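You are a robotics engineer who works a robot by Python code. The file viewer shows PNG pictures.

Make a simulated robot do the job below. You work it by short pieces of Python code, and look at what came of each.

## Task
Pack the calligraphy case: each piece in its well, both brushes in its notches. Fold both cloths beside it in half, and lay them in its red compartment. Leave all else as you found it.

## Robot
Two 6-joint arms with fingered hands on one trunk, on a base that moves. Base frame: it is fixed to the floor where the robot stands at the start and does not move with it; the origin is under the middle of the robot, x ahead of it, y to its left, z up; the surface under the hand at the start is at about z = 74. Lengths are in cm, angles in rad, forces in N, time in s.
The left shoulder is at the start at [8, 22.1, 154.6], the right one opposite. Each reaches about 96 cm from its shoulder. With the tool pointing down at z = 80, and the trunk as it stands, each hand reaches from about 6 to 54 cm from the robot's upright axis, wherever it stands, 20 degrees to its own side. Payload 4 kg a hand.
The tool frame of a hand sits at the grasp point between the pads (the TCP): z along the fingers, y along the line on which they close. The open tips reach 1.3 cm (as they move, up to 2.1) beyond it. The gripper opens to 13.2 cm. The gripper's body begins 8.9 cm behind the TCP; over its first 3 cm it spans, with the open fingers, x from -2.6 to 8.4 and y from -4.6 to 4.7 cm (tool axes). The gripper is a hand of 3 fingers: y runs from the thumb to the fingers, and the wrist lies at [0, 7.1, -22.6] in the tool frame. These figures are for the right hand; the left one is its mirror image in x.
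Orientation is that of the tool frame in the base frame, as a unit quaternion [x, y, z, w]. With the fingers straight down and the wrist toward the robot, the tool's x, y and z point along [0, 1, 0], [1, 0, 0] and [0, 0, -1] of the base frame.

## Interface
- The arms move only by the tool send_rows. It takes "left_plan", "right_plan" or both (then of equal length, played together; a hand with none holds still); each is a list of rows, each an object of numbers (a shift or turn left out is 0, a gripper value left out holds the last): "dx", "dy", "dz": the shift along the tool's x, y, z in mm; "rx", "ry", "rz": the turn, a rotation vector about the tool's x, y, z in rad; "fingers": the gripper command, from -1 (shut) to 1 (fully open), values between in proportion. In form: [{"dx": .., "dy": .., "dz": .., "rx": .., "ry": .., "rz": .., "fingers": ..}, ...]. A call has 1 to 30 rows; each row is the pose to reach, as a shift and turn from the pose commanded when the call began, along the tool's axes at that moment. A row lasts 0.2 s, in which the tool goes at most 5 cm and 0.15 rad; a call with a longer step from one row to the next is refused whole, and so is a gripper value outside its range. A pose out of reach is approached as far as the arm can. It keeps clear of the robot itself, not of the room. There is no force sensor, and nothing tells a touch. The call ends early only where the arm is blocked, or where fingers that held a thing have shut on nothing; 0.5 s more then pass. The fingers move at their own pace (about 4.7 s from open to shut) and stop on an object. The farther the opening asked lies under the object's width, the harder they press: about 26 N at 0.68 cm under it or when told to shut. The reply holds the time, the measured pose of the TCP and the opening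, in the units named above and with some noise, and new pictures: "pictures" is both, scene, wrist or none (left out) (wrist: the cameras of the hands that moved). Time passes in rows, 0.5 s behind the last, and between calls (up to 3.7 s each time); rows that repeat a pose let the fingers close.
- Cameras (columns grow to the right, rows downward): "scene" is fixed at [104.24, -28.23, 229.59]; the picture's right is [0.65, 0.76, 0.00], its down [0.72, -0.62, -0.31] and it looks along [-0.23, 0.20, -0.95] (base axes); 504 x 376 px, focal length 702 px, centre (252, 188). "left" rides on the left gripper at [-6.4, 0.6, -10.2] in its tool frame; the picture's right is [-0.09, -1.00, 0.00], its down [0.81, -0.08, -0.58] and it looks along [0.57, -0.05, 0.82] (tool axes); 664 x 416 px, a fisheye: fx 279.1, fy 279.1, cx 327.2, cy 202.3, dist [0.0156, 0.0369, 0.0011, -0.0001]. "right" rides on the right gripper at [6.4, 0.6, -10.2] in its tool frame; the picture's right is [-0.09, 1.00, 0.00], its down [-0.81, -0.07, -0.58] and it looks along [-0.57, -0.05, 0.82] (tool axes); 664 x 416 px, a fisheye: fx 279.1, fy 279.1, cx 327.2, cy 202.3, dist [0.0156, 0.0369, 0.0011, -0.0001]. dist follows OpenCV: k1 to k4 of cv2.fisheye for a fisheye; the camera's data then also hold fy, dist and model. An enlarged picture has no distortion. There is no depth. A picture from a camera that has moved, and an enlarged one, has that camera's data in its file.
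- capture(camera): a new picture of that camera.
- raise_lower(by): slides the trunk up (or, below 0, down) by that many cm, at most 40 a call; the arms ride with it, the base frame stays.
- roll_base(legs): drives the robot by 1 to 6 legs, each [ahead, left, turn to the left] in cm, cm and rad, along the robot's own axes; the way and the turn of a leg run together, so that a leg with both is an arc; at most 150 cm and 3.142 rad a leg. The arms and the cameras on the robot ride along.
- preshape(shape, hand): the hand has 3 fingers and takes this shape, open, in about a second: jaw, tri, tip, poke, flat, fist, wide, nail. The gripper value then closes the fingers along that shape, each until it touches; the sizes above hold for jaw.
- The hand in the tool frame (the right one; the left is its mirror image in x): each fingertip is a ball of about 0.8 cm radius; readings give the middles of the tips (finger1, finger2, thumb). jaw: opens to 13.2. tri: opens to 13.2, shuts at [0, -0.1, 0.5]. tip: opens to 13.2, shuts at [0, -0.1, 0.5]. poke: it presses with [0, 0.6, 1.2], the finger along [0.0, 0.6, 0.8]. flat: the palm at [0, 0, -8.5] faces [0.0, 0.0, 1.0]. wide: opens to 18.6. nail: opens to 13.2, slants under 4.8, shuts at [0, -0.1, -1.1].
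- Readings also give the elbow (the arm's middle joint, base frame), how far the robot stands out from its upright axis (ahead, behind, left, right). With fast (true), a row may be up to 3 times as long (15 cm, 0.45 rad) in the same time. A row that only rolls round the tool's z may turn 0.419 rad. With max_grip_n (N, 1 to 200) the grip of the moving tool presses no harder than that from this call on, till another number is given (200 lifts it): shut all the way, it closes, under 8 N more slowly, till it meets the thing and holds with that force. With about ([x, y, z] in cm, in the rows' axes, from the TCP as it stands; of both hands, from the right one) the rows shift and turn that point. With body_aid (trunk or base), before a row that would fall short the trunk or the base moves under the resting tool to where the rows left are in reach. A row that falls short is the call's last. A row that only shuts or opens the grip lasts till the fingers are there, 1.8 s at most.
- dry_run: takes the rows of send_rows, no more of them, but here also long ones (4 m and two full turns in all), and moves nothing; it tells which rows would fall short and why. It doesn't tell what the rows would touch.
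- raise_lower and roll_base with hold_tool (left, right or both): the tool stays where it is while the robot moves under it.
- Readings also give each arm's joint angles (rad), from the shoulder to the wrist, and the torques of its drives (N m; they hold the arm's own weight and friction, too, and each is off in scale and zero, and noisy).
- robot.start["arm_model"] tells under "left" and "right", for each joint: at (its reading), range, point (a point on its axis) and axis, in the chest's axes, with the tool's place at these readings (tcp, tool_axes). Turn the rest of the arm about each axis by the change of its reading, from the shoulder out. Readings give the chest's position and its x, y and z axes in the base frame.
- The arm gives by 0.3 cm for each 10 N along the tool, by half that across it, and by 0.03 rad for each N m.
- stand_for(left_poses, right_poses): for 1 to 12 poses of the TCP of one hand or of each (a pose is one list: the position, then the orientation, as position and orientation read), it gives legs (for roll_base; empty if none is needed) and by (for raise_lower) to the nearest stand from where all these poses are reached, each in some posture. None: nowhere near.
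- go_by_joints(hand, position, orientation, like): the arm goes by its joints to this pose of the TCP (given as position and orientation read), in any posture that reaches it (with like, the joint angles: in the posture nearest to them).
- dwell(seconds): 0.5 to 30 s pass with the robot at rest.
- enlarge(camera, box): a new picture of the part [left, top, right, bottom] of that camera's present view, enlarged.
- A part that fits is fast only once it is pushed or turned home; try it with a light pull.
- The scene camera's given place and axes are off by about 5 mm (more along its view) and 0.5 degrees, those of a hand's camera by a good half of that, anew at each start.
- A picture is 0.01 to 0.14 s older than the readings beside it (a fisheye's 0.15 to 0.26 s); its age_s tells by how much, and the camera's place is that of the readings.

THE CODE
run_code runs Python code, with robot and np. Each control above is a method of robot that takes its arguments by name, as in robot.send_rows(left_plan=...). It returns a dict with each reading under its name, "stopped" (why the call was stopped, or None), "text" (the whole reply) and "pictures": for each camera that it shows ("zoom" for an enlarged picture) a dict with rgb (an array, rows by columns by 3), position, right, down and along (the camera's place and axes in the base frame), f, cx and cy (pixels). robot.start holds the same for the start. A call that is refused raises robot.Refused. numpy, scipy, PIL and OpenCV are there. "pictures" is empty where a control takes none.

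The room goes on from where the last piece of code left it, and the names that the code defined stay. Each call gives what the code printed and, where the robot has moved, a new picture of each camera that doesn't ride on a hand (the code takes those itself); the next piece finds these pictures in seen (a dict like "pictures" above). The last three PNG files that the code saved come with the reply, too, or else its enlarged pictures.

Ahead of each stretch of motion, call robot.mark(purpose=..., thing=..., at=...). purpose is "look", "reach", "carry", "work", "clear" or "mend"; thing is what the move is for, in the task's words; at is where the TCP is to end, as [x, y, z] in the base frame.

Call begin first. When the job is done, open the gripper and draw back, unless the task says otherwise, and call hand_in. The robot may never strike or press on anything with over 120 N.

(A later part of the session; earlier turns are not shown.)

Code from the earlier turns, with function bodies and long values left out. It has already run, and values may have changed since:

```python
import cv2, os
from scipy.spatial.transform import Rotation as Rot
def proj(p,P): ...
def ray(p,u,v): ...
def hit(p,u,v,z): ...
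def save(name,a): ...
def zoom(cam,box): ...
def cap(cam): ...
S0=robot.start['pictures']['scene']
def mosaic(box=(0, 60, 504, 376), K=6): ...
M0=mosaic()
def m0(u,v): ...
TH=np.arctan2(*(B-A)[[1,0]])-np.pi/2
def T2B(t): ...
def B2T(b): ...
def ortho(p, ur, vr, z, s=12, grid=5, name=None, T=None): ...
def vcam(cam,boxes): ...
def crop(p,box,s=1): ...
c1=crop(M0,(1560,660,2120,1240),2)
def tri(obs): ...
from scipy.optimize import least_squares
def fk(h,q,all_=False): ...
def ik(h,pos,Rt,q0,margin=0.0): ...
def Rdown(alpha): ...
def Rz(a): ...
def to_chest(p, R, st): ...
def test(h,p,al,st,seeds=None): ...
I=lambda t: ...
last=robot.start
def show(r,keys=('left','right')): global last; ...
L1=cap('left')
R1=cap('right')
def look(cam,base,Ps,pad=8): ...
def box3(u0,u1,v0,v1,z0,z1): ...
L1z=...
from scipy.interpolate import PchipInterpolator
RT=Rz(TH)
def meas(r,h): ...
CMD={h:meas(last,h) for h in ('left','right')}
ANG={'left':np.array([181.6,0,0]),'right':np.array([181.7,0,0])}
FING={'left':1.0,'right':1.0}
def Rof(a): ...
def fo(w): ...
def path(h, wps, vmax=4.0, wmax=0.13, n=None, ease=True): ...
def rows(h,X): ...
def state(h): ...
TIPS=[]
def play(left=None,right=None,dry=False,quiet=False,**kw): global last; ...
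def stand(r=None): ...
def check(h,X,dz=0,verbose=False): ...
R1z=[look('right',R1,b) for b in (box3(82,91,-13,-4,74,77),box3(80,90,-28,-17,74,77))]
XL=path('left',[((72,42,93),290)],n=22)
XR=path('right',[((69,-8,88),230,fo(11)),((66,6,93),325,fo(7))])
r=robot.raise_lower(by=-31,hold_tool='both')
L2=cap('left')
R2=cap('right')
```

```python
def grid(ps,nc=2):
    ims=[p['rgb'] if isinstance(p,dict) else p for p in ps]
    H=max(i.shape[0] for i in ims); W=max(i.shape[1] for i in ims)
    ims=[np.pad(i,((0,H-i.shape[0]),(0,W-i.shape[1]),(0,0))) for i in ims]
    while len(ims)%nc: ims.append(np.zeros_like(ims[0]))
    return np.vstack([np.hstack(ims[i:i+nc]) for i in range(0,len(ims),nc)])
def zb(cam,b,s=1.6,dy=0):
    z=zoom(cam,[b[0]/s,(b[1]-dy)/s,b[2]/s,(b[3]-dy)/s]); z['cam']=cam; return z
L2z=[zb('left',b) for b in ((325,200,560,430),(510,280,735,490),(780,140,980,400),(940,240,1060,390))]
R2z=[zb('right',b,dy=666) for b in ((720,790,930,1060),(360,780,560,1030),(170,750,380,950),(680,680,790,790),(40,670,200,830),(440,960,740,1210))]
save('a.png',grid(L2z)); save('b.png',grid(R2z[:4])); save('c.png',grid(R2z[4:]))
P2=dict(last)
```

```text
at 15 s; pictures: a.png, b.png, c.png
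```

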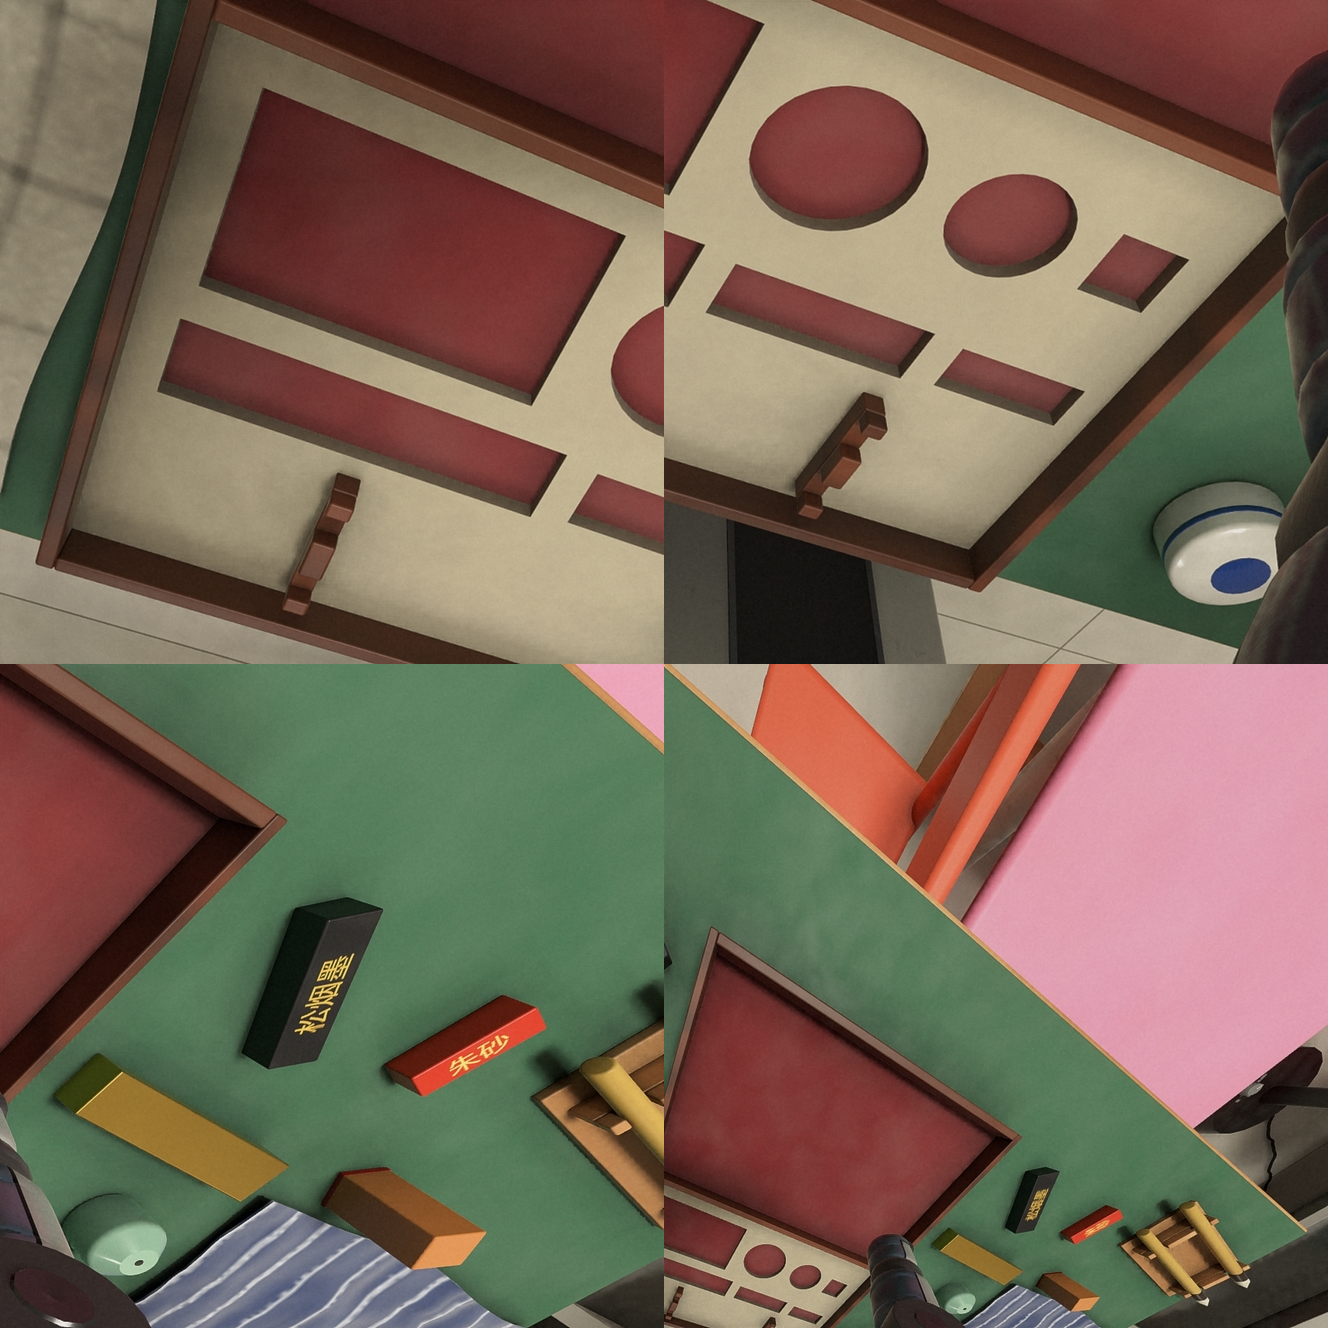

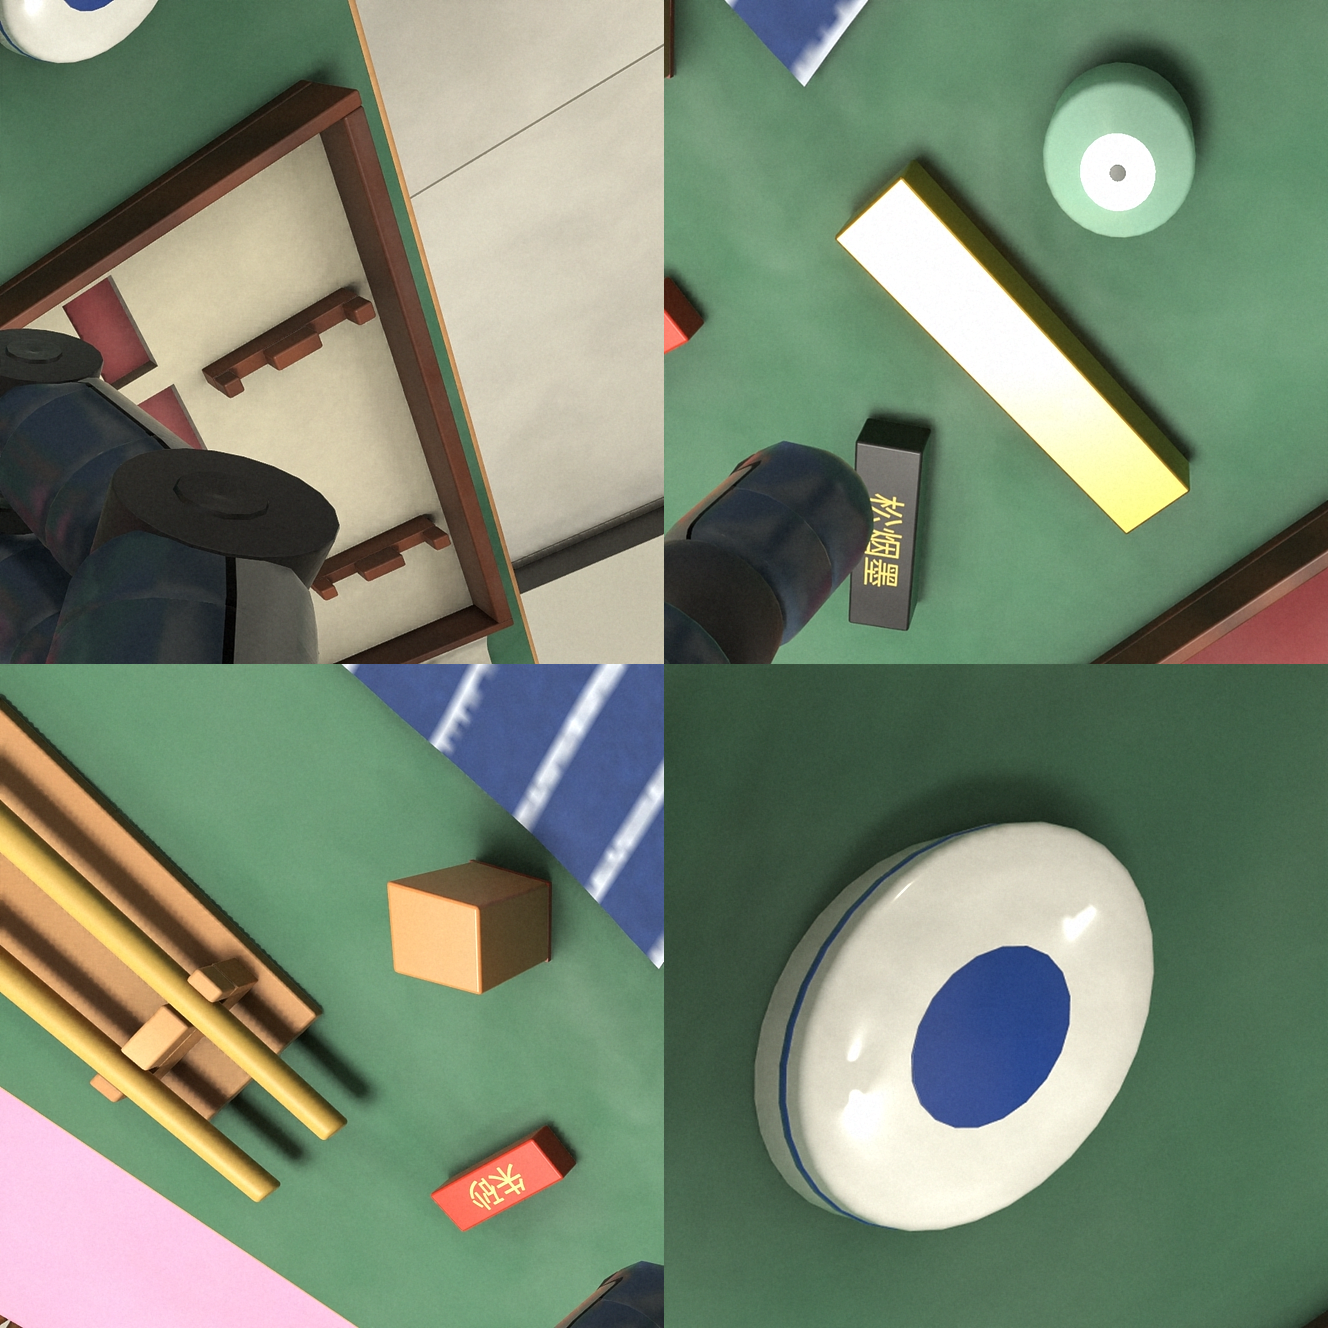

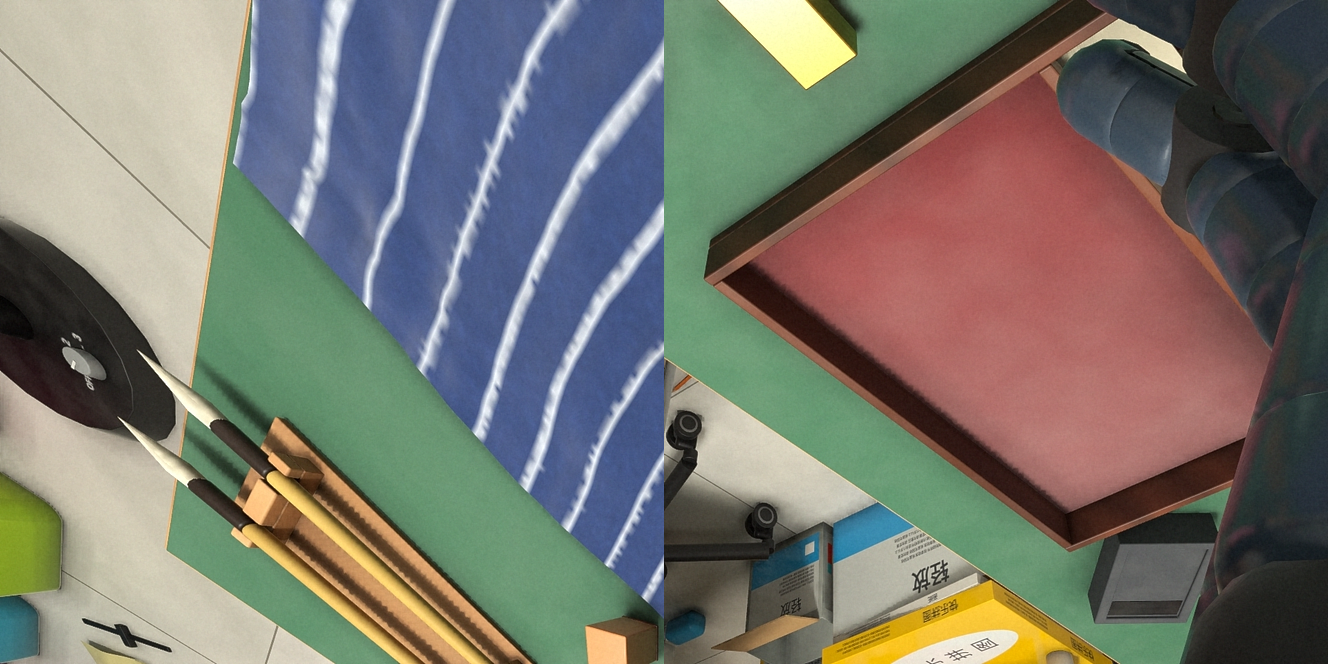

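```python
M0['cam']='scene'; c1['cam']='scene'
OBS=[]
def add(p,d,off=(0,0),w=1.0):
    for k,(x,y) in d.items(): OBS.append((k,p,np.array([x-off[0],y-off[1]],float),w))
add(L1z[0],dict(sqFR=(270,197),sqNR=(370,212),sqNL=(336,332),sqFL=(244,320),smFR=(530,209),smNR=(603,219),smNL=(505,435),smFL=(443,428),midFR=(419,471),midNR=(491,479)))
add(L1z[1],dict(midFR=(1213,207),midNR=(1308,218),midFL=(1108,476),bigFR=(810,537),bigNR=(1022,555),longFR=(1084,510),longNR=(1179,519)),(664,0))
add(L1z[2],dict(bigFR=(198,862),bigNR=(466,886),bigNL=(371,1159),bigFL=(156,1144),longFR=(543,829),longNL=(507,1173),longFL=(413,1166)),(0,664))
add(L1z[3],dict(wNR=(1277,749)),(664,664),.5)
add(L2z[0],dict(bigFL=(263,88),bigFR=(625,236),bigNR=(532,405),bigNL=(199,285),longFL=(180,319),longFR=(566,455),longNR=(531,516),longNL=(158,391),midFL=(597,474),midNL=(568,522),wNL=(36,563)))
add(L2z[1],dict(midFL=(735,264),midFR=(934,333),midNR=(900,377),midNL=(706,312),smFL=(962,349),smFR=(1084,391),smNR=(1053,425),smNL=(934,384),sqFL=(1124,234),sqFR=(1189,259),sqNR=(1140,312),sqNL=(1078,289),wNR=(978,591)),(664,0))
add(L2z[2],dict(wFR=(286,820),inkFL=(330,918),inkFR=(383,908),inkNR=(317,1061),inkNL=(268,1068),redFL=(533,1009),redFR=(547,1027),redNR=(421,1096),redNL=(410,1077),pwFL=(124,1072),pwNL=(76,1115),pwFR=(289,1165),pwNR=(242,1201),blFL=(272,1201)),(0,664),.7)
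add(R2z[0],dict(smFR=(62,307),smNR=(110,276),smNL=(157,365),midNR=(173,384),wNR=(358,92),wNL=(513,625)))
add(R2z[1],dict(pwNR=(902,177),pwFR=(836,239),pwFL=(1127,534),pwNL=(1190,490),blFL=(804,86),drop=(1118,173),inkNL=(920,452),inkNR=(857,445),inkFL=(907,630),inkFR=(849,623)),(664,0))
add(R2z[2],dict(seR=(388,882),seN=(480,906),seL=(480,994),seF=(394,972),redNR=(524,1139),redNL=(555,1177),redFL=(464,1230),redFR=(431,1194),bdNL=(321,1013)),(0,664),.7)
add(R2z[4],dict(blFR=(233,163),tipN=(137,349)),(0,0),.7)
add(R2z[5],dict(wFR=(704,279),wFL=(1069,551)),(664,0),.7)
add(R1z[0],dict(redNL=(143,189),redFL=(256,228),redFR=(226,295),redNR=(116,261),bdNL=(108,494)),(0,0),.7)
add(R1z[1],dict(tipN=(743,467),bdNR=(701,346)),(664,0),.7)
def addo(p,d,u1,v1,s,z,w=1.0):
    add(p,{k:proj(p,T2B([u1-y/s,v1-x/s,z])) for k,(x,y) in d.items()},w=w)
addo(M0,dict(pwFL=(77,547),pwFR=(486,561),pwNR=(483,646),pwNL=(75,633),inkFL=(139,262),inkFR=(191,222),inkNR=(336,408),inkNL=(285,449),redFL=(548,214),redFR=(603,229),redNR=(565,379),redNL=(511,365),
 seF=(745,521),seR=(786,584),seN=(723,626),seL=(682,564),blFL=(584,622),blFR=(1431,632),drop=(374,817),tipN=(1461,332),bdNL=(796,297),bdNR=(1335,363)),92,16,34,74)
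addo(M0,dict(sqFL=(833,501),sqFR=(868,501),sqNR=(868,536),sqNL=(833,536),smFL=(807,590),smFR=(875,590),smNR=(875,616),smNL=(807,616),midFL=(687,587),midFR=(789,587),midNR=(789,619),midNL=(687,619),wFL=(466,201),wFR=(898,201),wNR=(898,733),wNL=(467,733)),100,82,14,74,.5)
add(c1,dict(bigFR=(374,1122),bigNR=(259,824),bigNL=(752,657),bigFL=(873,954),longFR=(147,791),longNR=(97,661),longNL=(683,466),longFL=(736,595)),w=.5)
CAL={c:np.zeros(6) for c in ('scene','left','right')}
def fix(p,cal=None,extra=None):
    c=(cal or CAL)[p['cam']]; A_=np.column_stack([p['right'],p['down'],p['along']]); q=dict(p)
    if extra is not None: c=c+extra
    q['position']=np.asarray(p['position'])+A_@c[:3]; A2=A_@Rot.from_rotvec(c[3:]).as_matrix()
    q['right'],q['down'],q['along']=A2.T; return q
def pkey(p): return (p['cam'],)+tuple(np.round(np.asarray(p['position'])/0.5).astype(int))
PT={}
def BA(verbose=True):
    names=sorted({o[0] for o in OBS}); names=[n for n in names if len({pkey(o[1]) for o in OBS if o[0]==n})>1]
    ob=[o for o in OBS if o[0] in names]; pics={}
    for o in ob: pics.setdefault(id(o[1]),(o[1],[]))[1].append(o)
    keys=sorted({pkey(o[1]) for o in ob if o[1]['cam']!='scene'})
    X0=np.array([tri([(fix(o[1]),*o[2]) for o in ob if o[0]==n])[0] for n in names]); ix={n:i for i,n in enumerate(names)}
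    cams=['scene','left','right']; nk=len(keys)
    def f(x,det=False):
        cal={c:x[6*i:6*i+6] for i,c in enumerate(cams)}; E=x[18:18+6*nk].reshape(-1,6); X=x[18+6*nk:].reshape(-1,3); res=[]; dd=[]
        for p,os_ in pics.values():
            q=fix(p,cal,E[keys.index(pkey(p))] if p['cam']!='scene' else None)
            e=(proj(q,X[[ix[o[0]] for o in os_]])-np.array([o[2] for o in os_]))
            res.append((e*np.array([o[3] for o in os_])[:,None]).ravel()/1.0); dd+=[(o[0],p['cam'],ee) for o,ee in zip(os_,e)]
        if det: return dd
        res+=[cal['scene']/np.array([.5,.5,1,.009,.009,.009]),cal['left']/np.array([.3,.3,.3,.005,.005,.005]),cal['right']/np.array([.3,.3,.3,.005,.005,.005]),(E/np.array([.05,.05,.05,.0012,.0012,.0012])).ravel()]
        return np.concatenate(res)
    x0=np.r_[np.concatenate([CAL[c] for c in cams]),np.zeros(6*nk),X0.ravel()]
    s=least_squares(f,x0,loss='soft_l1',f_scale=2.0,x_scale='jac',max_nfev=60); x=s.x
    sd=np.sqrt(np.diag(np.linalg.pinv(s.jac.T@s.jac)))
    for i,c in enumerate(cams): CAL[c]=x[6*i:6*i+6]; print(c,CAL[c][:3],np.degrees(CAL[c][3:]),'sd',sd[6*i:6*i+3],np.degrees(sd[6*i+3:6*i+6]))
    for k,e in zip(keys,x[18:18+6*nk].reshape(-1,6)): print(k,e[:3],np.degrees(e[3:]))
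    X=x[18+6*nk:].reshape(-1,3); S=sd[18+6*nk:].reshape(-1,3)
    for n,P,s_ in zip(names,X,S):
        PT[n]=B2T(P)
        if verbose: print(n,PT[n],s_)
    dd=f(x,True); print('rms',np.sqrt(np.mean([e@e for _,_,e in dd])),[(n,c,e.round(1)) for n,c,e in dd if np.linalg.norm(e)>3])
BA()
```

```text
scene [ 0.24 -0.43  0.57] [ 0.56 -0.19 -0.25] sd [0.39 0.45 0.3 ] [0.16 0.14 0.1 ]
left [ 0.32 -0.12  0.07] [ 0.03 -0.05  0.09] sd [0.06 0.14 0.18] [0.09 0.11 0.11]
right [ 0.1  -0.09 -0.23] [0.04 0.3  0.13] sd [0.06 0.15 0.18] [0.13 0.12 0.11]
('left', np.int64(141), np.int64(-7), np.int64(189)) [ 0.    0.01 -0.01] [-0.01 -0.02  0.02]
('left', np.int64(177), np.int64(26), np.int64(207)) [ 0.   -0.01  0.01] [ 0.01  0.02 -0.01]
('right', np.int64(116), np.int64(-43), np.int64(207)) [-0.   -0.   -0.01] [0.   0.02 0.01]
('right', np.int64(123), np.int64(-65), np.int64(195)) [ 0. -0.  0.] [ 0. -0.  0.]
bdNL [81.4  -6.82 74.04] [0.06 0.06 0.24]
bdNR [ 79.55 -22.68  74.14] [0.08 0.09 0.26]
bigFL [64.29 46.59 75.04] [0.07 0.06 0.24]
bigFR [64.36 36.32 75.04] [0.05 0.05 0.23]
bigNL [57.83 46.56 75.02] [0.07 0.07 0.23]
bigNR [57.9  36.27 75.03] [0.06 0.06 0.23]
blFL [71.93 -0.65 74.6 ] [0.05 0.05 0.24]
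blFR [ 71.68 -25.53  74.23] [0.08 0.1  0.26]
drop [66.83  5.58 77.13] [0.04 0.04 0.24]
inkFL [82.54 12.44 75.34] [0.06 0.05 0.23]
inkFR [83.72 10.95 75.38] [0.06 0.05 0.23]
inkNL [77.11  8.14 75.33] [0.05 0.05 0.23]
inkNR [78.3   6.71 75.45] [0.05 0.05 0.23]
longFL [56.49 46.74 75.02] [0.07 0.07 0.23]
longFR [56.56 34.47 75.  ] [0.05 0.05 0.23]
longNL [53.62 46.71 75.03] [0.07 0.07 0.23]
longNR [53.71 34.43 75.03] [0.06 0.06 0.23]
midFL [56.26 33.25 75.02] [0.06 0.05 0.23]
midFR [56.3  25.96 74.98] [0.05 0.05 0.23]
midNL [53.96 33.2  74.98] [0.11 0.05 0.26]
midNR [54.03 25.93 74.98] [0.05 0.05 0.23]
pwFL [74.24 14.2  75.61] [0.05 0.05 0.23]
pwFR [73.92  2.31 75.57] [0.05 0.05 0.23]
pwNL [71.72 14.25 75.6 ] [0.05 0.05 0.23]
pwNR [71.41  2.37 75.58] [0.05 0.05 0.24]
redFL [83.91  0.46 75.07] [0.06 0.06 0.24]
redFR [83.54 -1.08 75.16] [0.06 0.06 0.23]
redNL [79.55  1.51 75.1 ] [0.05 0.05 0.23]
redNR [79.14 -0.02 75.13] [0.05 0.05 0.24]
seF [75.78 -4.84 78.77] [0.06 0.06 0.24]
seL [74.54 -3.07 78.79] [0.05 0.05 0.24]
seN [72.75 -4.27 78.68] [0.05 0.05 0.24]
seR [73.98 -6.03 78.75] [0.06 0.06 0.24]
smFL [56.09 24.75 75.01] [0.06 0.05 0.23]
smFR [56.14 19.85 75.  ] [0.05 0.04 0.23]
smNL [54.22 24.7  74.97] [0.05 0.05 0.23]
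smNR [54.28 19.83 75.02] [0.05 0.04 0.23]
sqFL [62.44 22.88 75.03] [0.05 0.04 0.23]
sqFR [62.46 20.38 75.  ] [0.05 0.04 0.23]
sqNL [59.97 22.85 75.06] [0.05 0.04 0.23]
sqNR [59.96 20.37 74.99] [0.05 0.04 0.23]
tipN [ 80.76 -25.96  75.84] [0.08 0.1  0.25]
wFL [83.79 48.69 76.3 ] [0.1  0.11 0.26]
wFR [84.   18.39 76.3 ] [0.06 0.07 0.23]
wNL [46.27 48.5  76.37] [0.09 0.08 0.24]
wNR [46.44 18.2  76.36] [0.06 0.05 0.23]
rms 1.230360091356032 [('redFL', 'left', array([ 0.3, -3.2])), ('redNR', 'right', array([ 7.2, -1.1])), ('redNL', 'right', array([8. , 0.7]))]
at 15 s; pictures: none, as the robot has not moved
```

```python
def tool2B(r,h,pts):
    return np.array(r[h+'_position'])+np.array(pts,float)@Rot.from_quat(r[h+'_orientation']).as_matrix().T
def sphere_outline(q,C,rad,n=60):
    d=C-q['position']; L=np.linalg.norm(d); d=d/L; a=np.cross(d,[0.3,0.5,0.8]); a/=np.linalg.norm(a); b=np.cross(d,a)
    t=np.linspace(0,2*np.pi,n); rr=rad*np.sqrt(1-(rad/L)**2)
    return proj(q,C-d*rad**2/L+rr*(np.cos(t)[:,None]*a+np.sin(t)[:,None]*b))
def poly(im,pts,col=(255,255,0),closed=True):
    cv2.polylines(im,[np.round(np.asarray(pts)*16).astype(np.int32)],closed,col,1,cv2.LINE_AA,4)
def tipview(cam,base,r,h,idx,half=2.5):
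    C=tool2B(r,h,r[h+'_fingertips']); c=B2T(C[idx].mean(0))
    z=look(cam,fix(base),box3(c[0]-half,c[0]+half,c[1]-half,c[1]+half,c[2]-1,c[2]+half),pad=2); q=fix(z); im=z['rgb'].copy()
    for Ci in C: poly(im,sphere_outline(q,Ci,0.8))
    return z,im
S0['cam']='scene'
tv=[tipview('right',R2,last,'right',[2],1.5),tipview('right',R2,last,'right',[0,1],1.5),tipview('left',L2,last,'left',[2],1.5),tipview('left',L2,last,'left',[0,1],1.5)]
save('a.png',grid([t[1] for t in tv]))
tv2=[tipview('left',L2,last,'right',[0,1,2],7),tipview('scene',S0,last,'right',[0,1,2],5),tipview('scene',S0,last,'left',[2],5),tipview('scene',S0,last,'left',[0,1],5)]
save('b.png',grid([t[1] for t in tv2]))
```

```text
at 15 s; pictures: a.png, b.png
```

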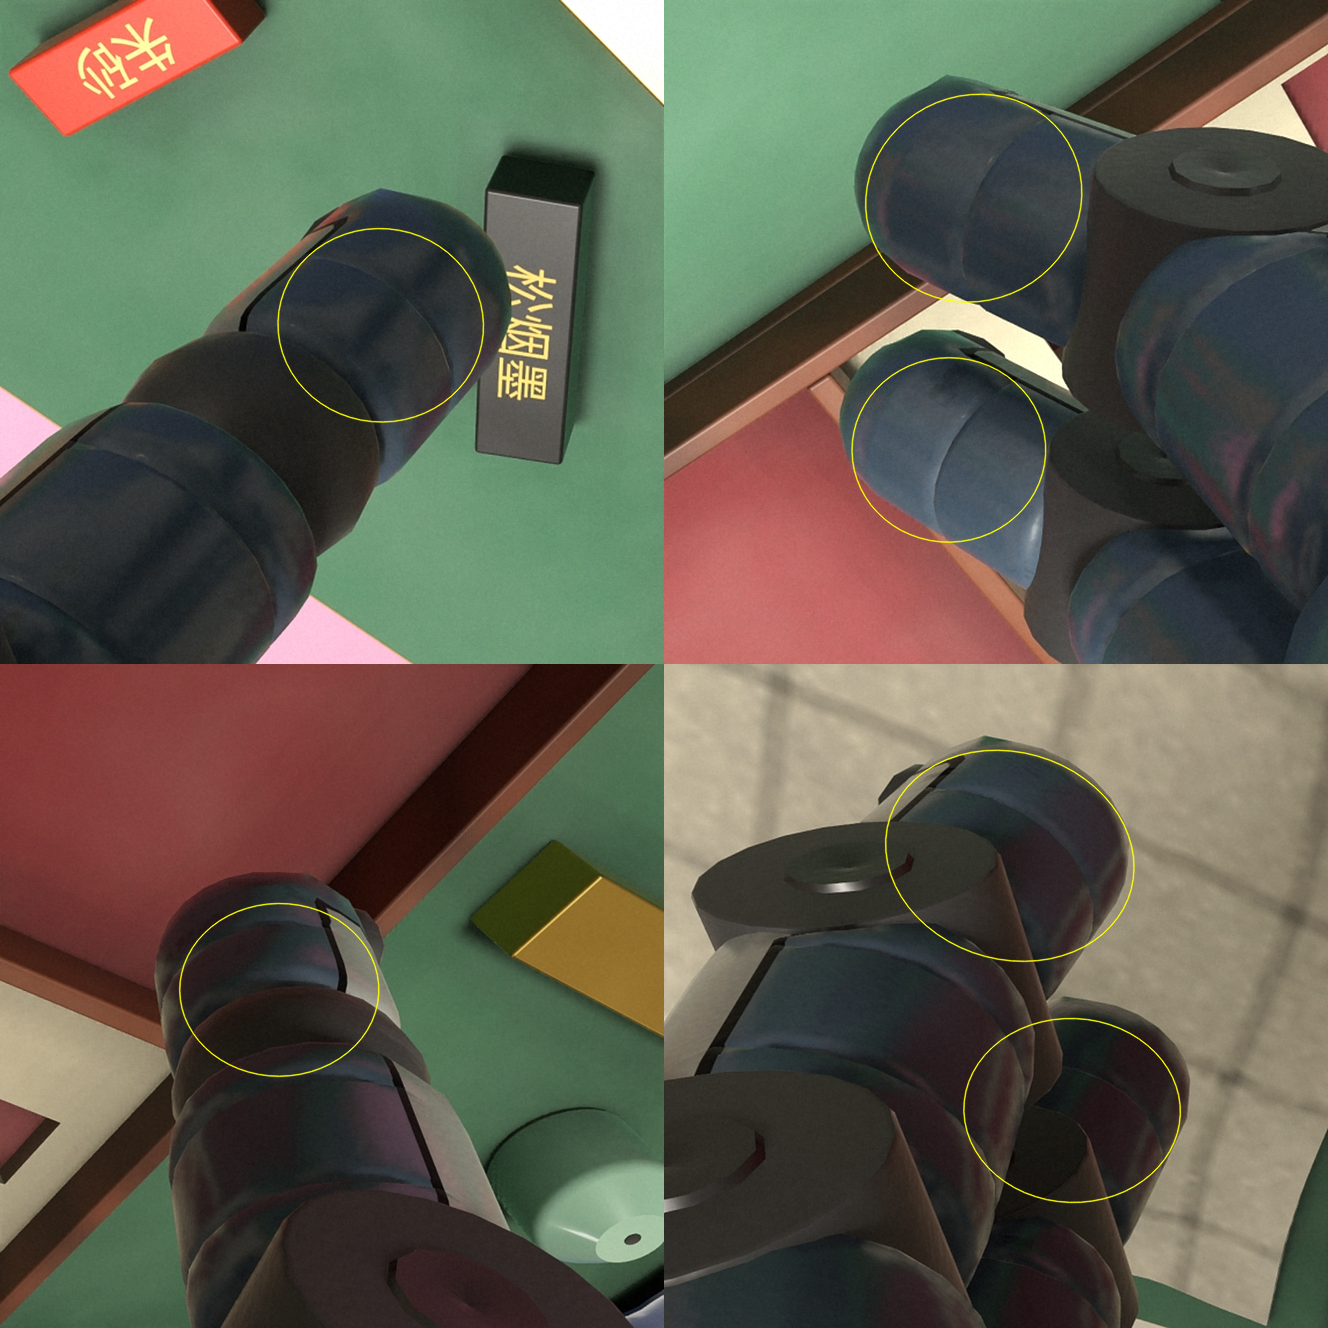

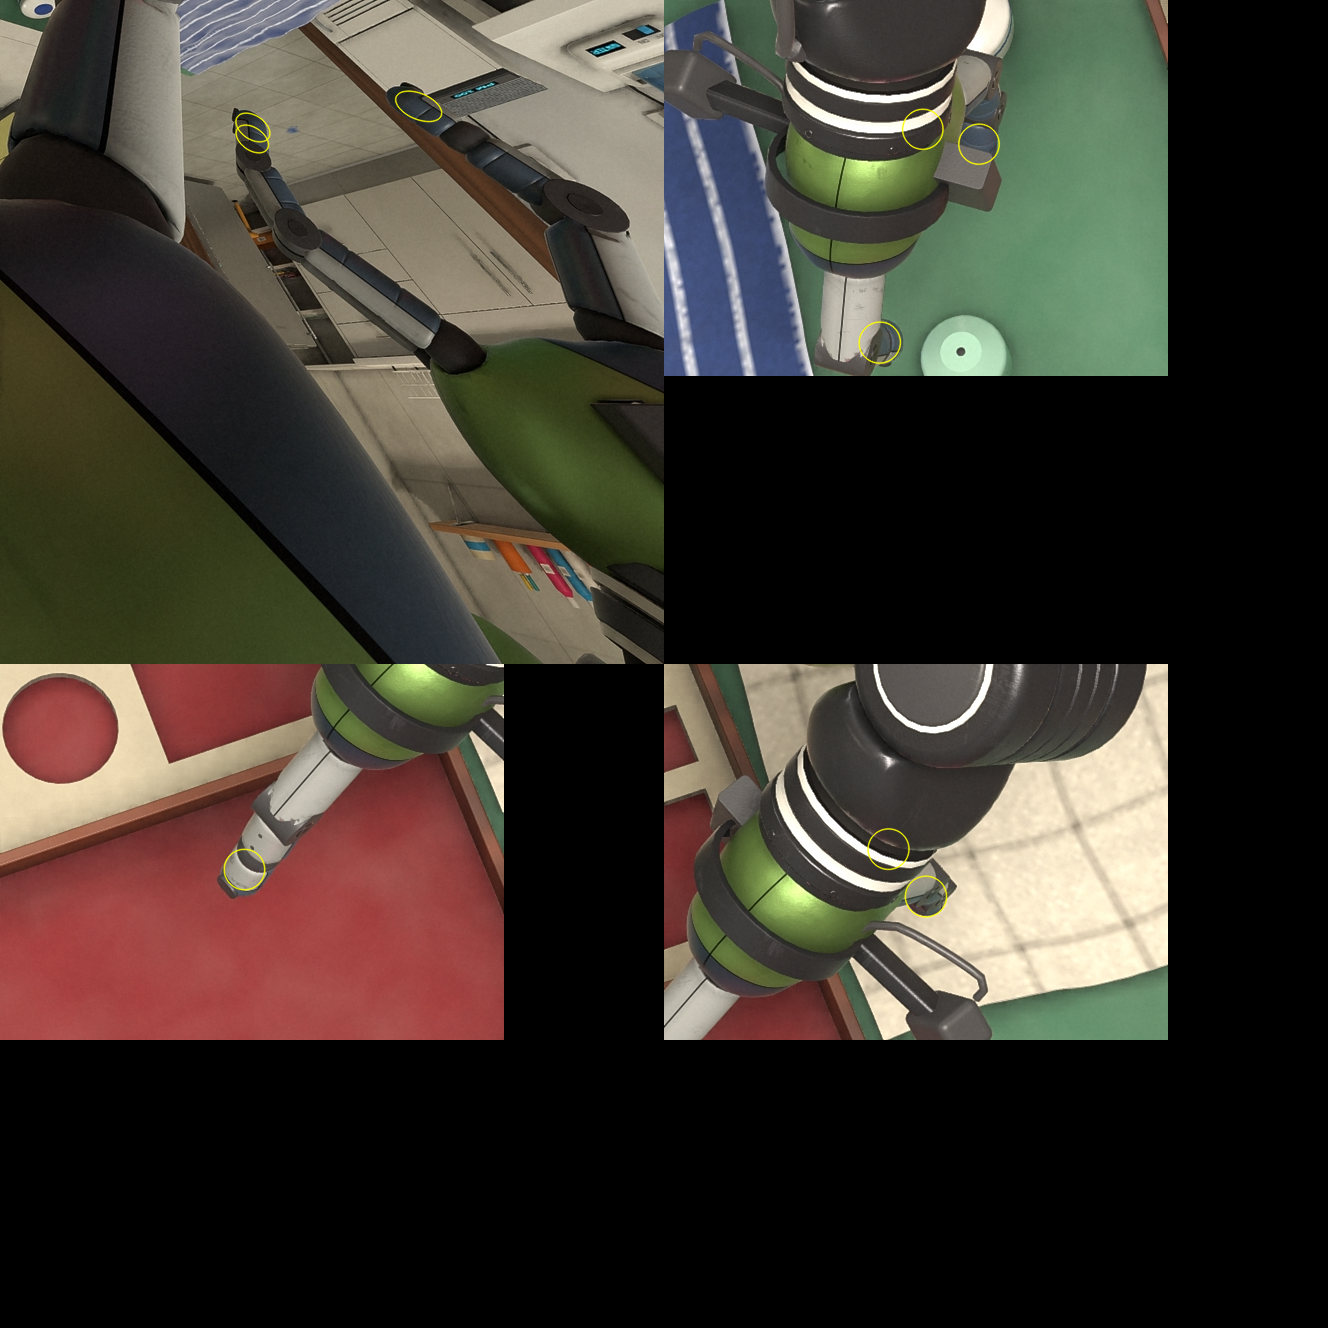

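```python
def toolT(r,h,x):
    return lambda t: tool2B(r,h,np.stack([np.full_like(t[...,0],x),t[...,1],-t[...,0]],-1))
q=fix(tv2[0][0]); 
a=ortho(q,(-3,11),(-9,9),0,s=36,grid=1,T=toolT(last,'right',-0.9))
q=fix(tipview('right',R2,last,'right',[0,1,2],6)[0])
b=ortho(fix(R2),(-3,7),(-9,9),0,s=36,grid=1,T=toolT(last,'right',2.1))
save('a.png',grid([a,b]))
def sideT(v): return lambda t: T2B(np.stack([t[...,1],np.full_like(t[...,0],v),t[...,0]],-1))
a=ortho(fix(R2z[0]),(73,78),(45,56),0,s=60,grid=1,T=sideT(26.2)); b=ortho(fix(R2z[0]),(73,78),(45,56),0,s=60,grid=1,T=sideT(40.1))
c=ortho(fix(M0),(45,56),(23,30),76.9,s=60,grid=1); d=ortho(fix(L2z[1]),(45,56),(23,30),76.9,s=60,grid=1); e=ortho(fix(L1z[3]),(45,56),(23,30),76.9,s=60,grid=1)
save('b.png',grid([a,b])); save('c.png',grid([c,d,e],3))
```

```text
at 15 s; pictures: a.png, b.png, c.png
```

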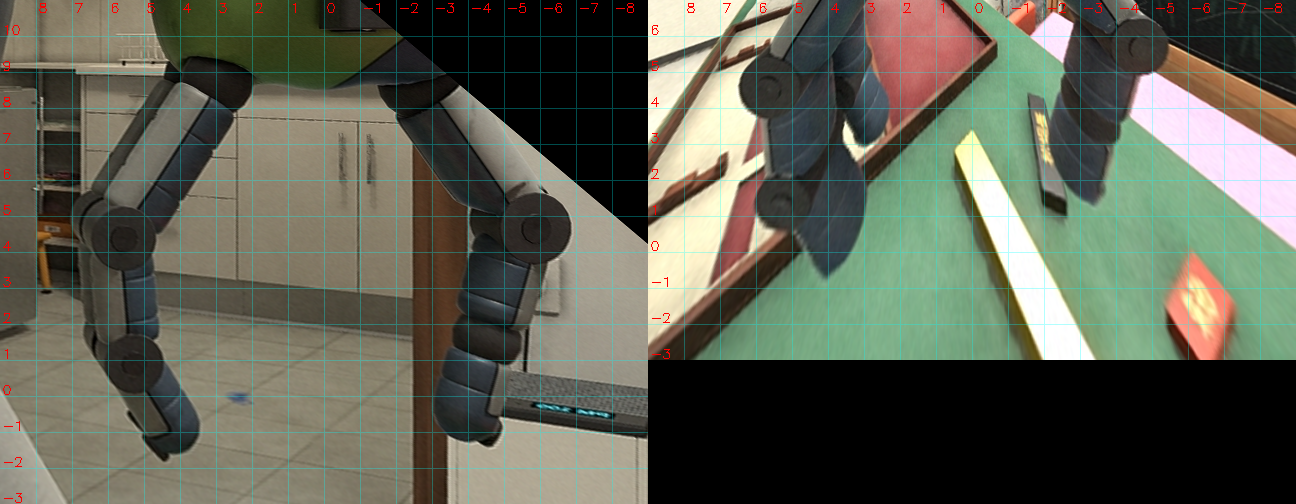

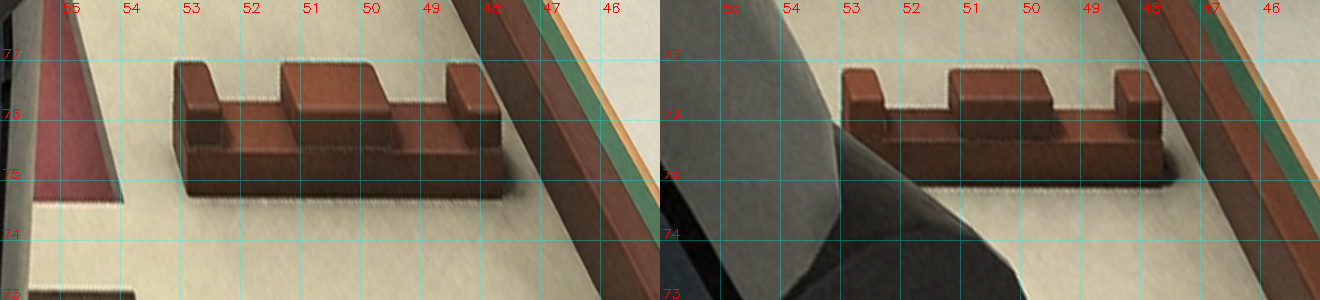

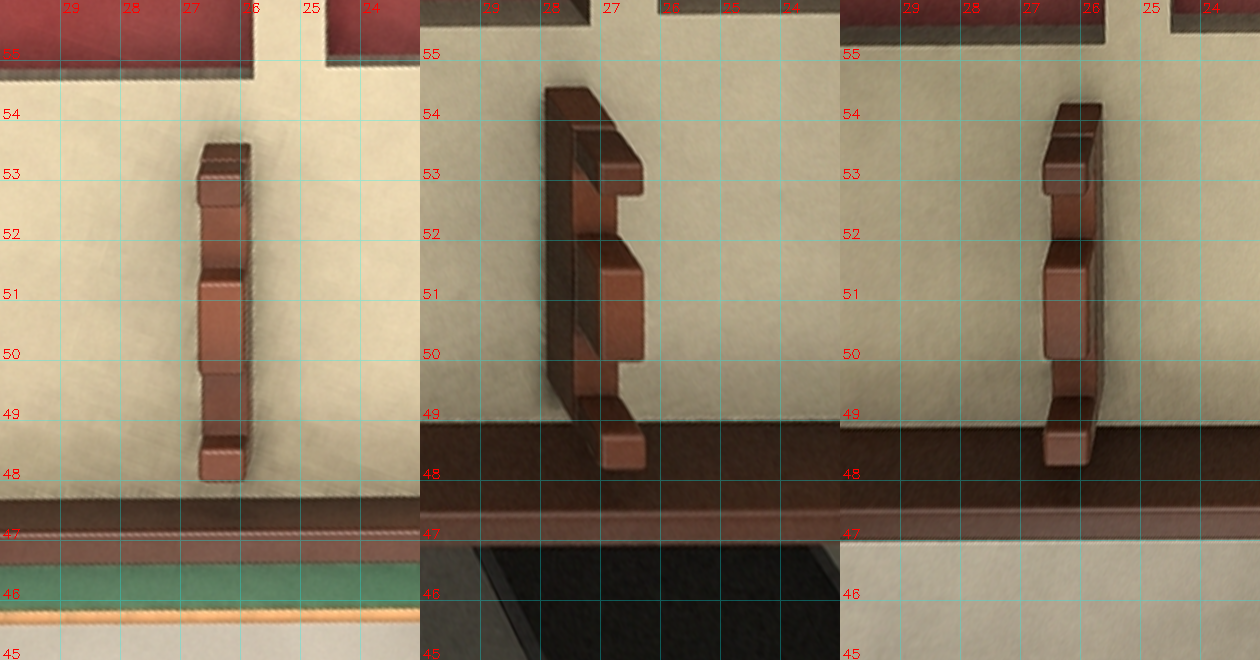

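```python
a=ortho(fix(M0),(56,69),(17,37),75.0,s=33,grid=1); b=ortho(fix(L1z[0]),(56,69),(17,37),75.0,s=33,grid=1); c=ortho(fix(L2z[1]),(56,69),(17,37),75.0,s=33,grid=1); d=ortho(fix(L1z[1]),(56,69),(17,37),75.0,s=33,grid=1)
save('a.png',grid([a,b,c,d]))
a=ortho(fix(M0),(62,69),(41,50),76.3,s=60,grid=1); b=ortho(fix(L1z[2]),(62,69),(41,50),76.3,s=60,grid=1); c=ortho(fix(L2z[0]),(62,69),(41,50),76.3,s=60,grid=1)
save('b.png',grid([a,b,c],3))
ink_s=look('scene',fix(S0),box3(76,89,50,63,74,76),pad=2); 
a=ortho(fix(ink_s),(76,90),(49,64),76,s=45,grid=1); b=ortho(fix(R2z[5]),(76,90),(49,64),76,s=45,grid=1)
save('c.png',grid([a,b]))
```

```text
at 15 s; pictures: a.png, b.png, c.png
```

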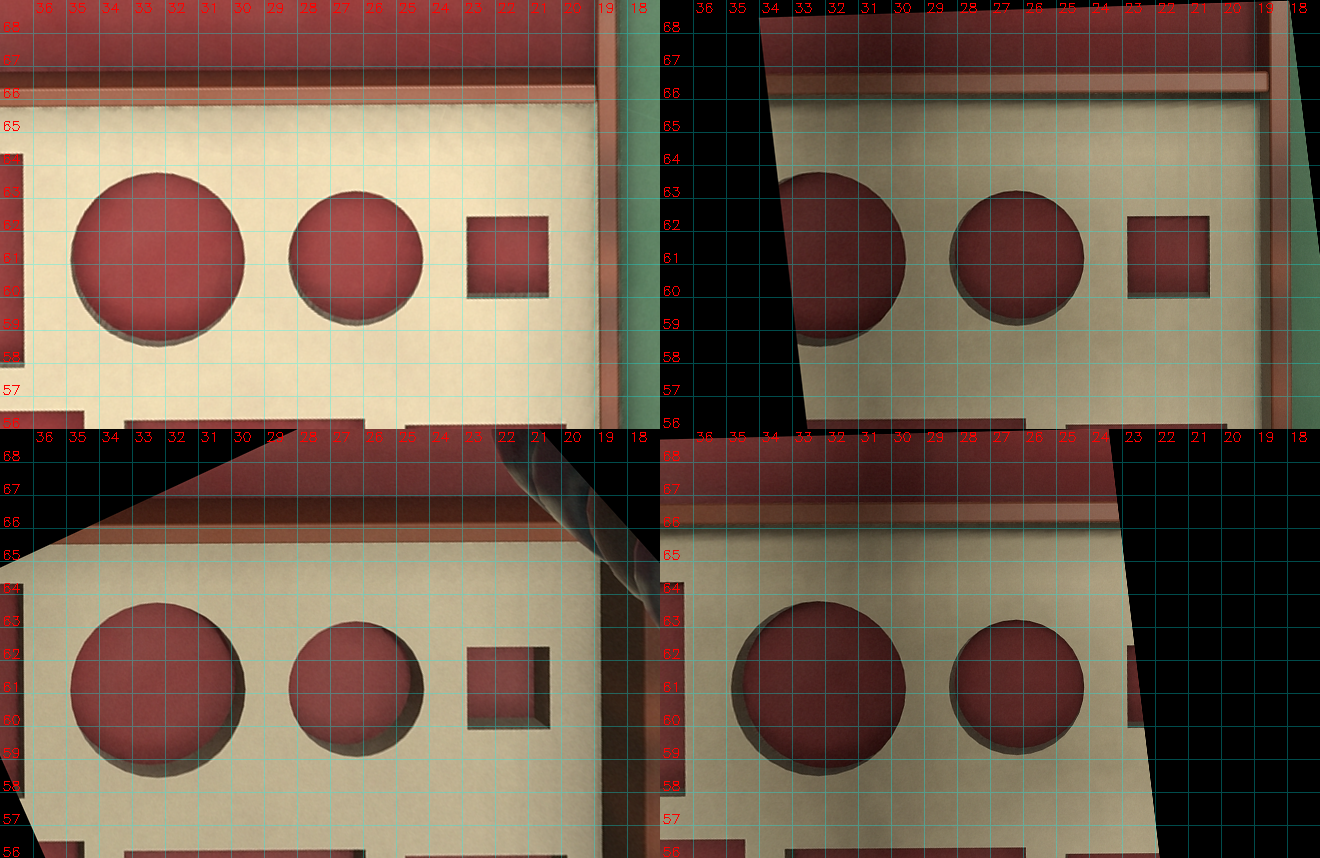

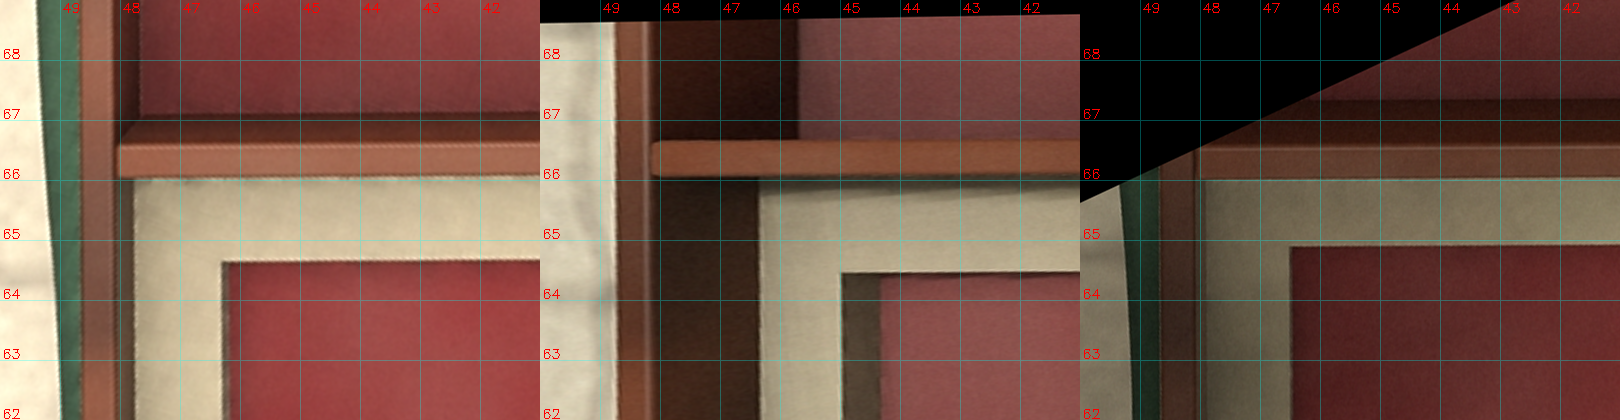

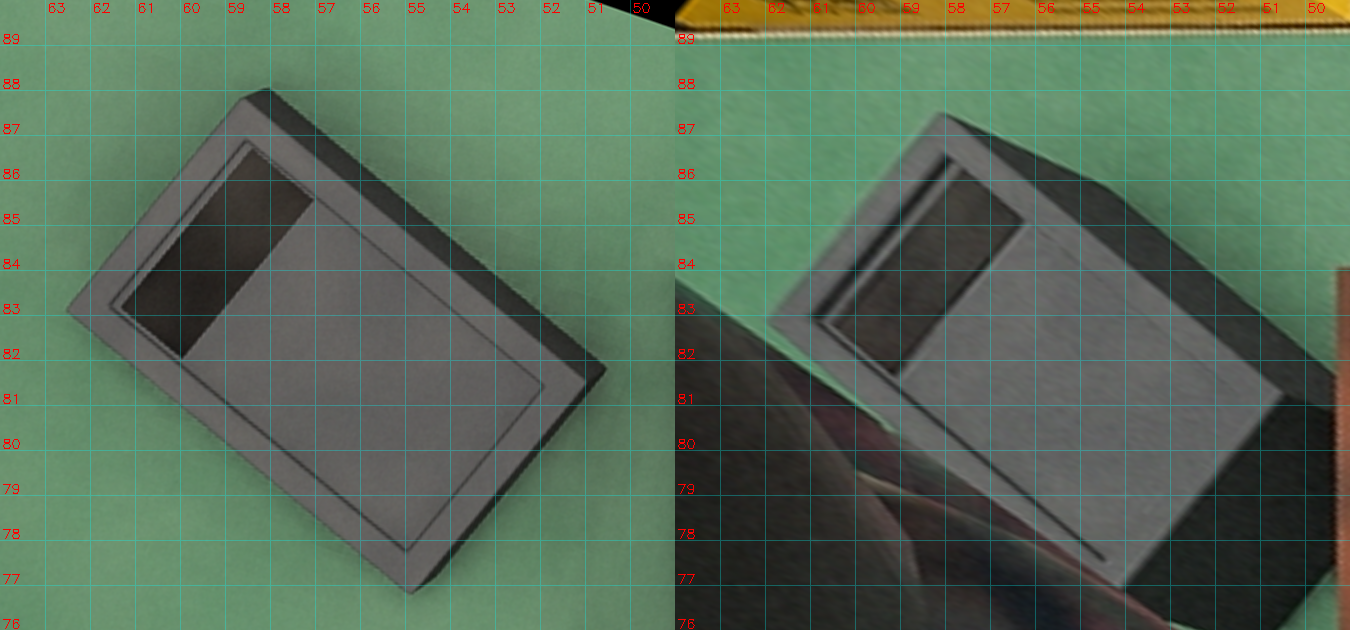

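```python
def rectc(n):
    P=np.array([PT[n+k] for k in ('FL','FR','NR','NL')]); c=P.mean(0)
    eu=(P[0]+P[1]-P[2]-P[3])/2; ev=(P[0]+P[3]-P[1]-P[2])/2
    return c,np.linalg.norm(eu[:2]),np.linalg.norm(ev[:2]),np.degrees(np.arctan2(eu[1],eu[0])),np.degrees(np.arctan2(ev[1],ev[0]))-90
for n in ('big','long','mid','sm','sq','pw','ink','red','w'): print(n,*[np.round(x,2) for x in rectc(n)])
c,Q=stand()
def test2(h,p,al,cz):
    cc=c.copy(); cc[2]=cz; pc=Q.T@(np.array(p)-cc); Rc=Q.T@Rof(al); s=1 if h=='left' else -1
    q,e=ik(h,pc,Rc,[0.5*s,0.7,0,0.9,0.6*s,-1.3,2.0*s]); return np.r_[q[[3,5,6]],e]
jobs=[('left',(82.3,56.8),-39.6),('left',(61.1,41.4),0),('right',(72.8,10.6),-1.5),('right',(55.1,42.9),0),('right',(80.4,9.6),-52),('right',(81.5,.2),-104),('right',(74.3,-4.5),-55.5),('right',(51.5,10),0),('right',(82.5,-14),-7),('right',(86.2,-14),-7),('right',(49,33.3),0)]
for cz in (129,126):
    print(cz)
    for h,p,al in jobs: print(h,p,al,test2(h,(*p,75.3),al,cz),test2(h,(*p,83),al,cz))
```

```text
big [61.1  41.43 75.03] 6.46 10.28 0.39 0.4
long [55.09 40.59 75.02] 2.86 12.27 0.77 0.37
mid [55.13 29.58 74.99] 2.29 7.28 1.1 0.44
sm [55.19 22.28 75.  ] 1.87 4.88 1.04 0.66
sq [61.21 21.62 75.02] 2.49 2.49 0.48 0.04
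pw [72.82  8.28 75.59] 2.51 11.89 -1.2 -1.51
ink [80.42  9.56 75.37] 6.91 1.88 38.22 39.05
red [81.54  0.22 75.12] 4.51 1.58 -13.58 -14.24
w [65.13 33.44 76.33] 37.53 30.3 0.29 0.36
129
left (82.3, 56.8) -39.6 [ 0.4  -1.19  1.65  0.  ] [ 0.82 -1.44  1.86  0.  ]
left (61.1, 41.4) 0 [ 1.94 -1.24  2.69  0.  ] [ 2.11 -1.46  2.76  0.  ]
right (72.8, 10.6) -1.5 [ 1.41 -1.19 -2.48  0.  ] [ 1.58 -1.39 -2.56  0.  ]
right (55.1, 42.9) 0 [ 0.21 -1.06 -1.63  0.22] [ 0.76 -1.37 -1.9   0.  ]
right (80.4, 9.6) -52 [ 0.78 -1.46 -1.61  0.  ] [ 1.03 -1.64 -1.76  0.  ]
right (81.5, 0.2) -104 [ 0.44 -1.78 -0.93  0.  ] [ 0.78 -2.01 -1.1   0.65]
right (74.3, -4.5) -55.5 [ 1.43 -1.59 -1.86  0.  ] [ 1.6  -1.75 -1.99  0.  ]
right (51.5, 10) 0 [ 1.95 -1.43 -2.26  0.  ] [ 2.12 -1.63 -2.38  0.  ]
right (82.5, -14) -7 [ 1.36 -1.06 -2.9   0.  ] [ 1.53 -1.27 -2.94  0.  ]
right (86.2, -14) -7 [ 1.18 -1.   -2.9   0.  ] [ 1.37 -1.21 -2.93  0.  ]
right (49, 33.3) 0 [ 1.25 -1.46 -1.92  0.  ] [ 1.43 -1.63 -2.05  0.  ]
126
left (82.3, 56.8) -39.6 [ 0.63 -1.31  1.76  0.  ] [ 0.91 -1.51  1.91  0.  ]
left (61.1, 41.4) 0 [ 2.01 -1.32  2.72  0.  ] [ 2.16 -1.55  2.78  0.  ]
right (72.8, 10.6) -1.5 [ 1.48 -1.27 -2.51  0.  ] [ 1.63 -1.46 -2.59  0.  ]
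right (55.1, 42.9) 0 [ 0.53 -1.23 -1.78  0.  ] [ 0.85 -1.44 -1.95  0.  ]
right (80.4, 9.6) -52 [ 0.89 -1.54 -1.67  0.  ] [ 1.1  -1.7  -1.81  0.  ]
right (81.5, 0.2) -104 [ 0.65 -1.91 -1.01  0.  ] [ 0.68 -2.01 -1.12  2.17]
right (74.3, -4.5) -55.5 [ 1.5  -1.65 -1.91  0.  ] [ 1.65 -1.81 -2.04  0.  ]
right (51.5, 10) 0 [ 2.02 -1.51 -2.3   0.  ] [ 2.17 -1.71 -2.42  0.  ]
right (82.5, -14) -7 [ 1.43 -1.14 -2.92  0.  ] [ 1.58 -1.34 -2.95  0.  ]
right (86.2, -14) -7 [ 1.26 -1.08 -2.91  0.  ] [ 1.42 -1.28 -2.94  0.  ]
right (49, 33.3) 0 [ 1.33 -1.53 -1.97  0.  ] [ 1.49 -1.69 -2.09  0.  ]
at 15 s; pictures: none, as the robot has not moved
```

```python
def sync(h,r=None,off=(0,0,0)):
    p,R=meas(r or last,h); CMD[h]=(p+np.array(off),CMD[h][1])
robot.mark(purpose='reach',thing='inkstone',at=list(T2B([82.3,56.8,75.7])))
r=robot.raise_lower(by=-8.9); show(r)
for h in CMD: sync(h)
XL=path('left',[((79,52,83.5),312,fo(10)),((82.3,56.8,80),320.4,fo(8.2))])
XR=path('right',[((71,9.5,83),350,fo(5.5)),((72.87,10.6,80),358.6,fo(4.4))],n=len(XL))
check('left',XL); check('right',XR)
r=play(XL,XR)
def shot(h):
    p=cap(h); p['cam']=h; return p
L3=shot('left'); R3=shot('right')
L3z=look('left',fix(L3),box3(77,88,51,62.5,74,76),pad=0); R3z=look('right',fix(R3),box3(70,76,2,14.5,74,76),pad=3)
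save('a.png',grid([L3,R3,L3z,R3z]))
```

```text
t 16.6 stopped None base [15.46, -1.8, -0.345] chest [15.89, -1.88, 127.44]
left [71.81 41.98 84.34] alpha -70.2 z [-0. -0. -1.] open 13.19 q [0.415, 0.442, 0.0, 1.593, 0.771, -1.983, 1.813] tips [[-1.23, 7.3, 0.48], [1.18, 7.48, 0.52], [0.01, -7.51, 0.31]]
right [65.89  5.95 84.3 ] alpha -34.9 z [-0. -0. -1.] open 6.94 q [-0.628, 0.288, 0.0, 1.826, -0.682, -1.803, -2.147] tips [[1.13, 4.31, 0.52], [-1.23, 4.32, 0.47], [-0.01, -4.47, 0.37]]
left n 7 worst 0.0 min [ 0.43  0.47  0.    0.77  0.67 -1.94  1.82] max [ 0.54  0.84  0.    1.54  0.76 -1.4   1.89]
right n 7 worst 0.0 min [-0.62  0.3   0.    1.55 -0.66 -1.77 -2.55] max [-0.57  0.38  0.    1.8  -0.39 -1.35 -2.17]
t 18.6 stopped None base [15.46, -1.8, -0.345] chest [16.01, -1.85, 127.44]
left [82.29 56.87 79.9 ] alpha -39.5 z [ 0. -0. -1.] open 7.55 q [0.546, 0.819, 0.0, 0.808, 0.672, -1.417, 1.843] tips [[-1.21, 4.61, 0.62], [1.25, 4.54, 0.59], [-0.02, -4.48, 0.38]]
right [72.87 10.6  79.84] alpha -1.5 z [-0. -0. -1.] open 4.42 q [-0.571, 0.374, 0.0, 1.562, -0.394, -1.354, -2.548] tips [[1.17, 3.06, 0.52], [-1.17, 2.94, 0.52], [0.0, -3.08, 0.4]]
   err left [-0.01  0.07 -0.1 ] [-0.25 -0.04  0.1 ]
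   err right [-0.   -0.   -0.16] [-0.03  0.16 -0.07]
at 19 s; pictures: scene, a.png
```

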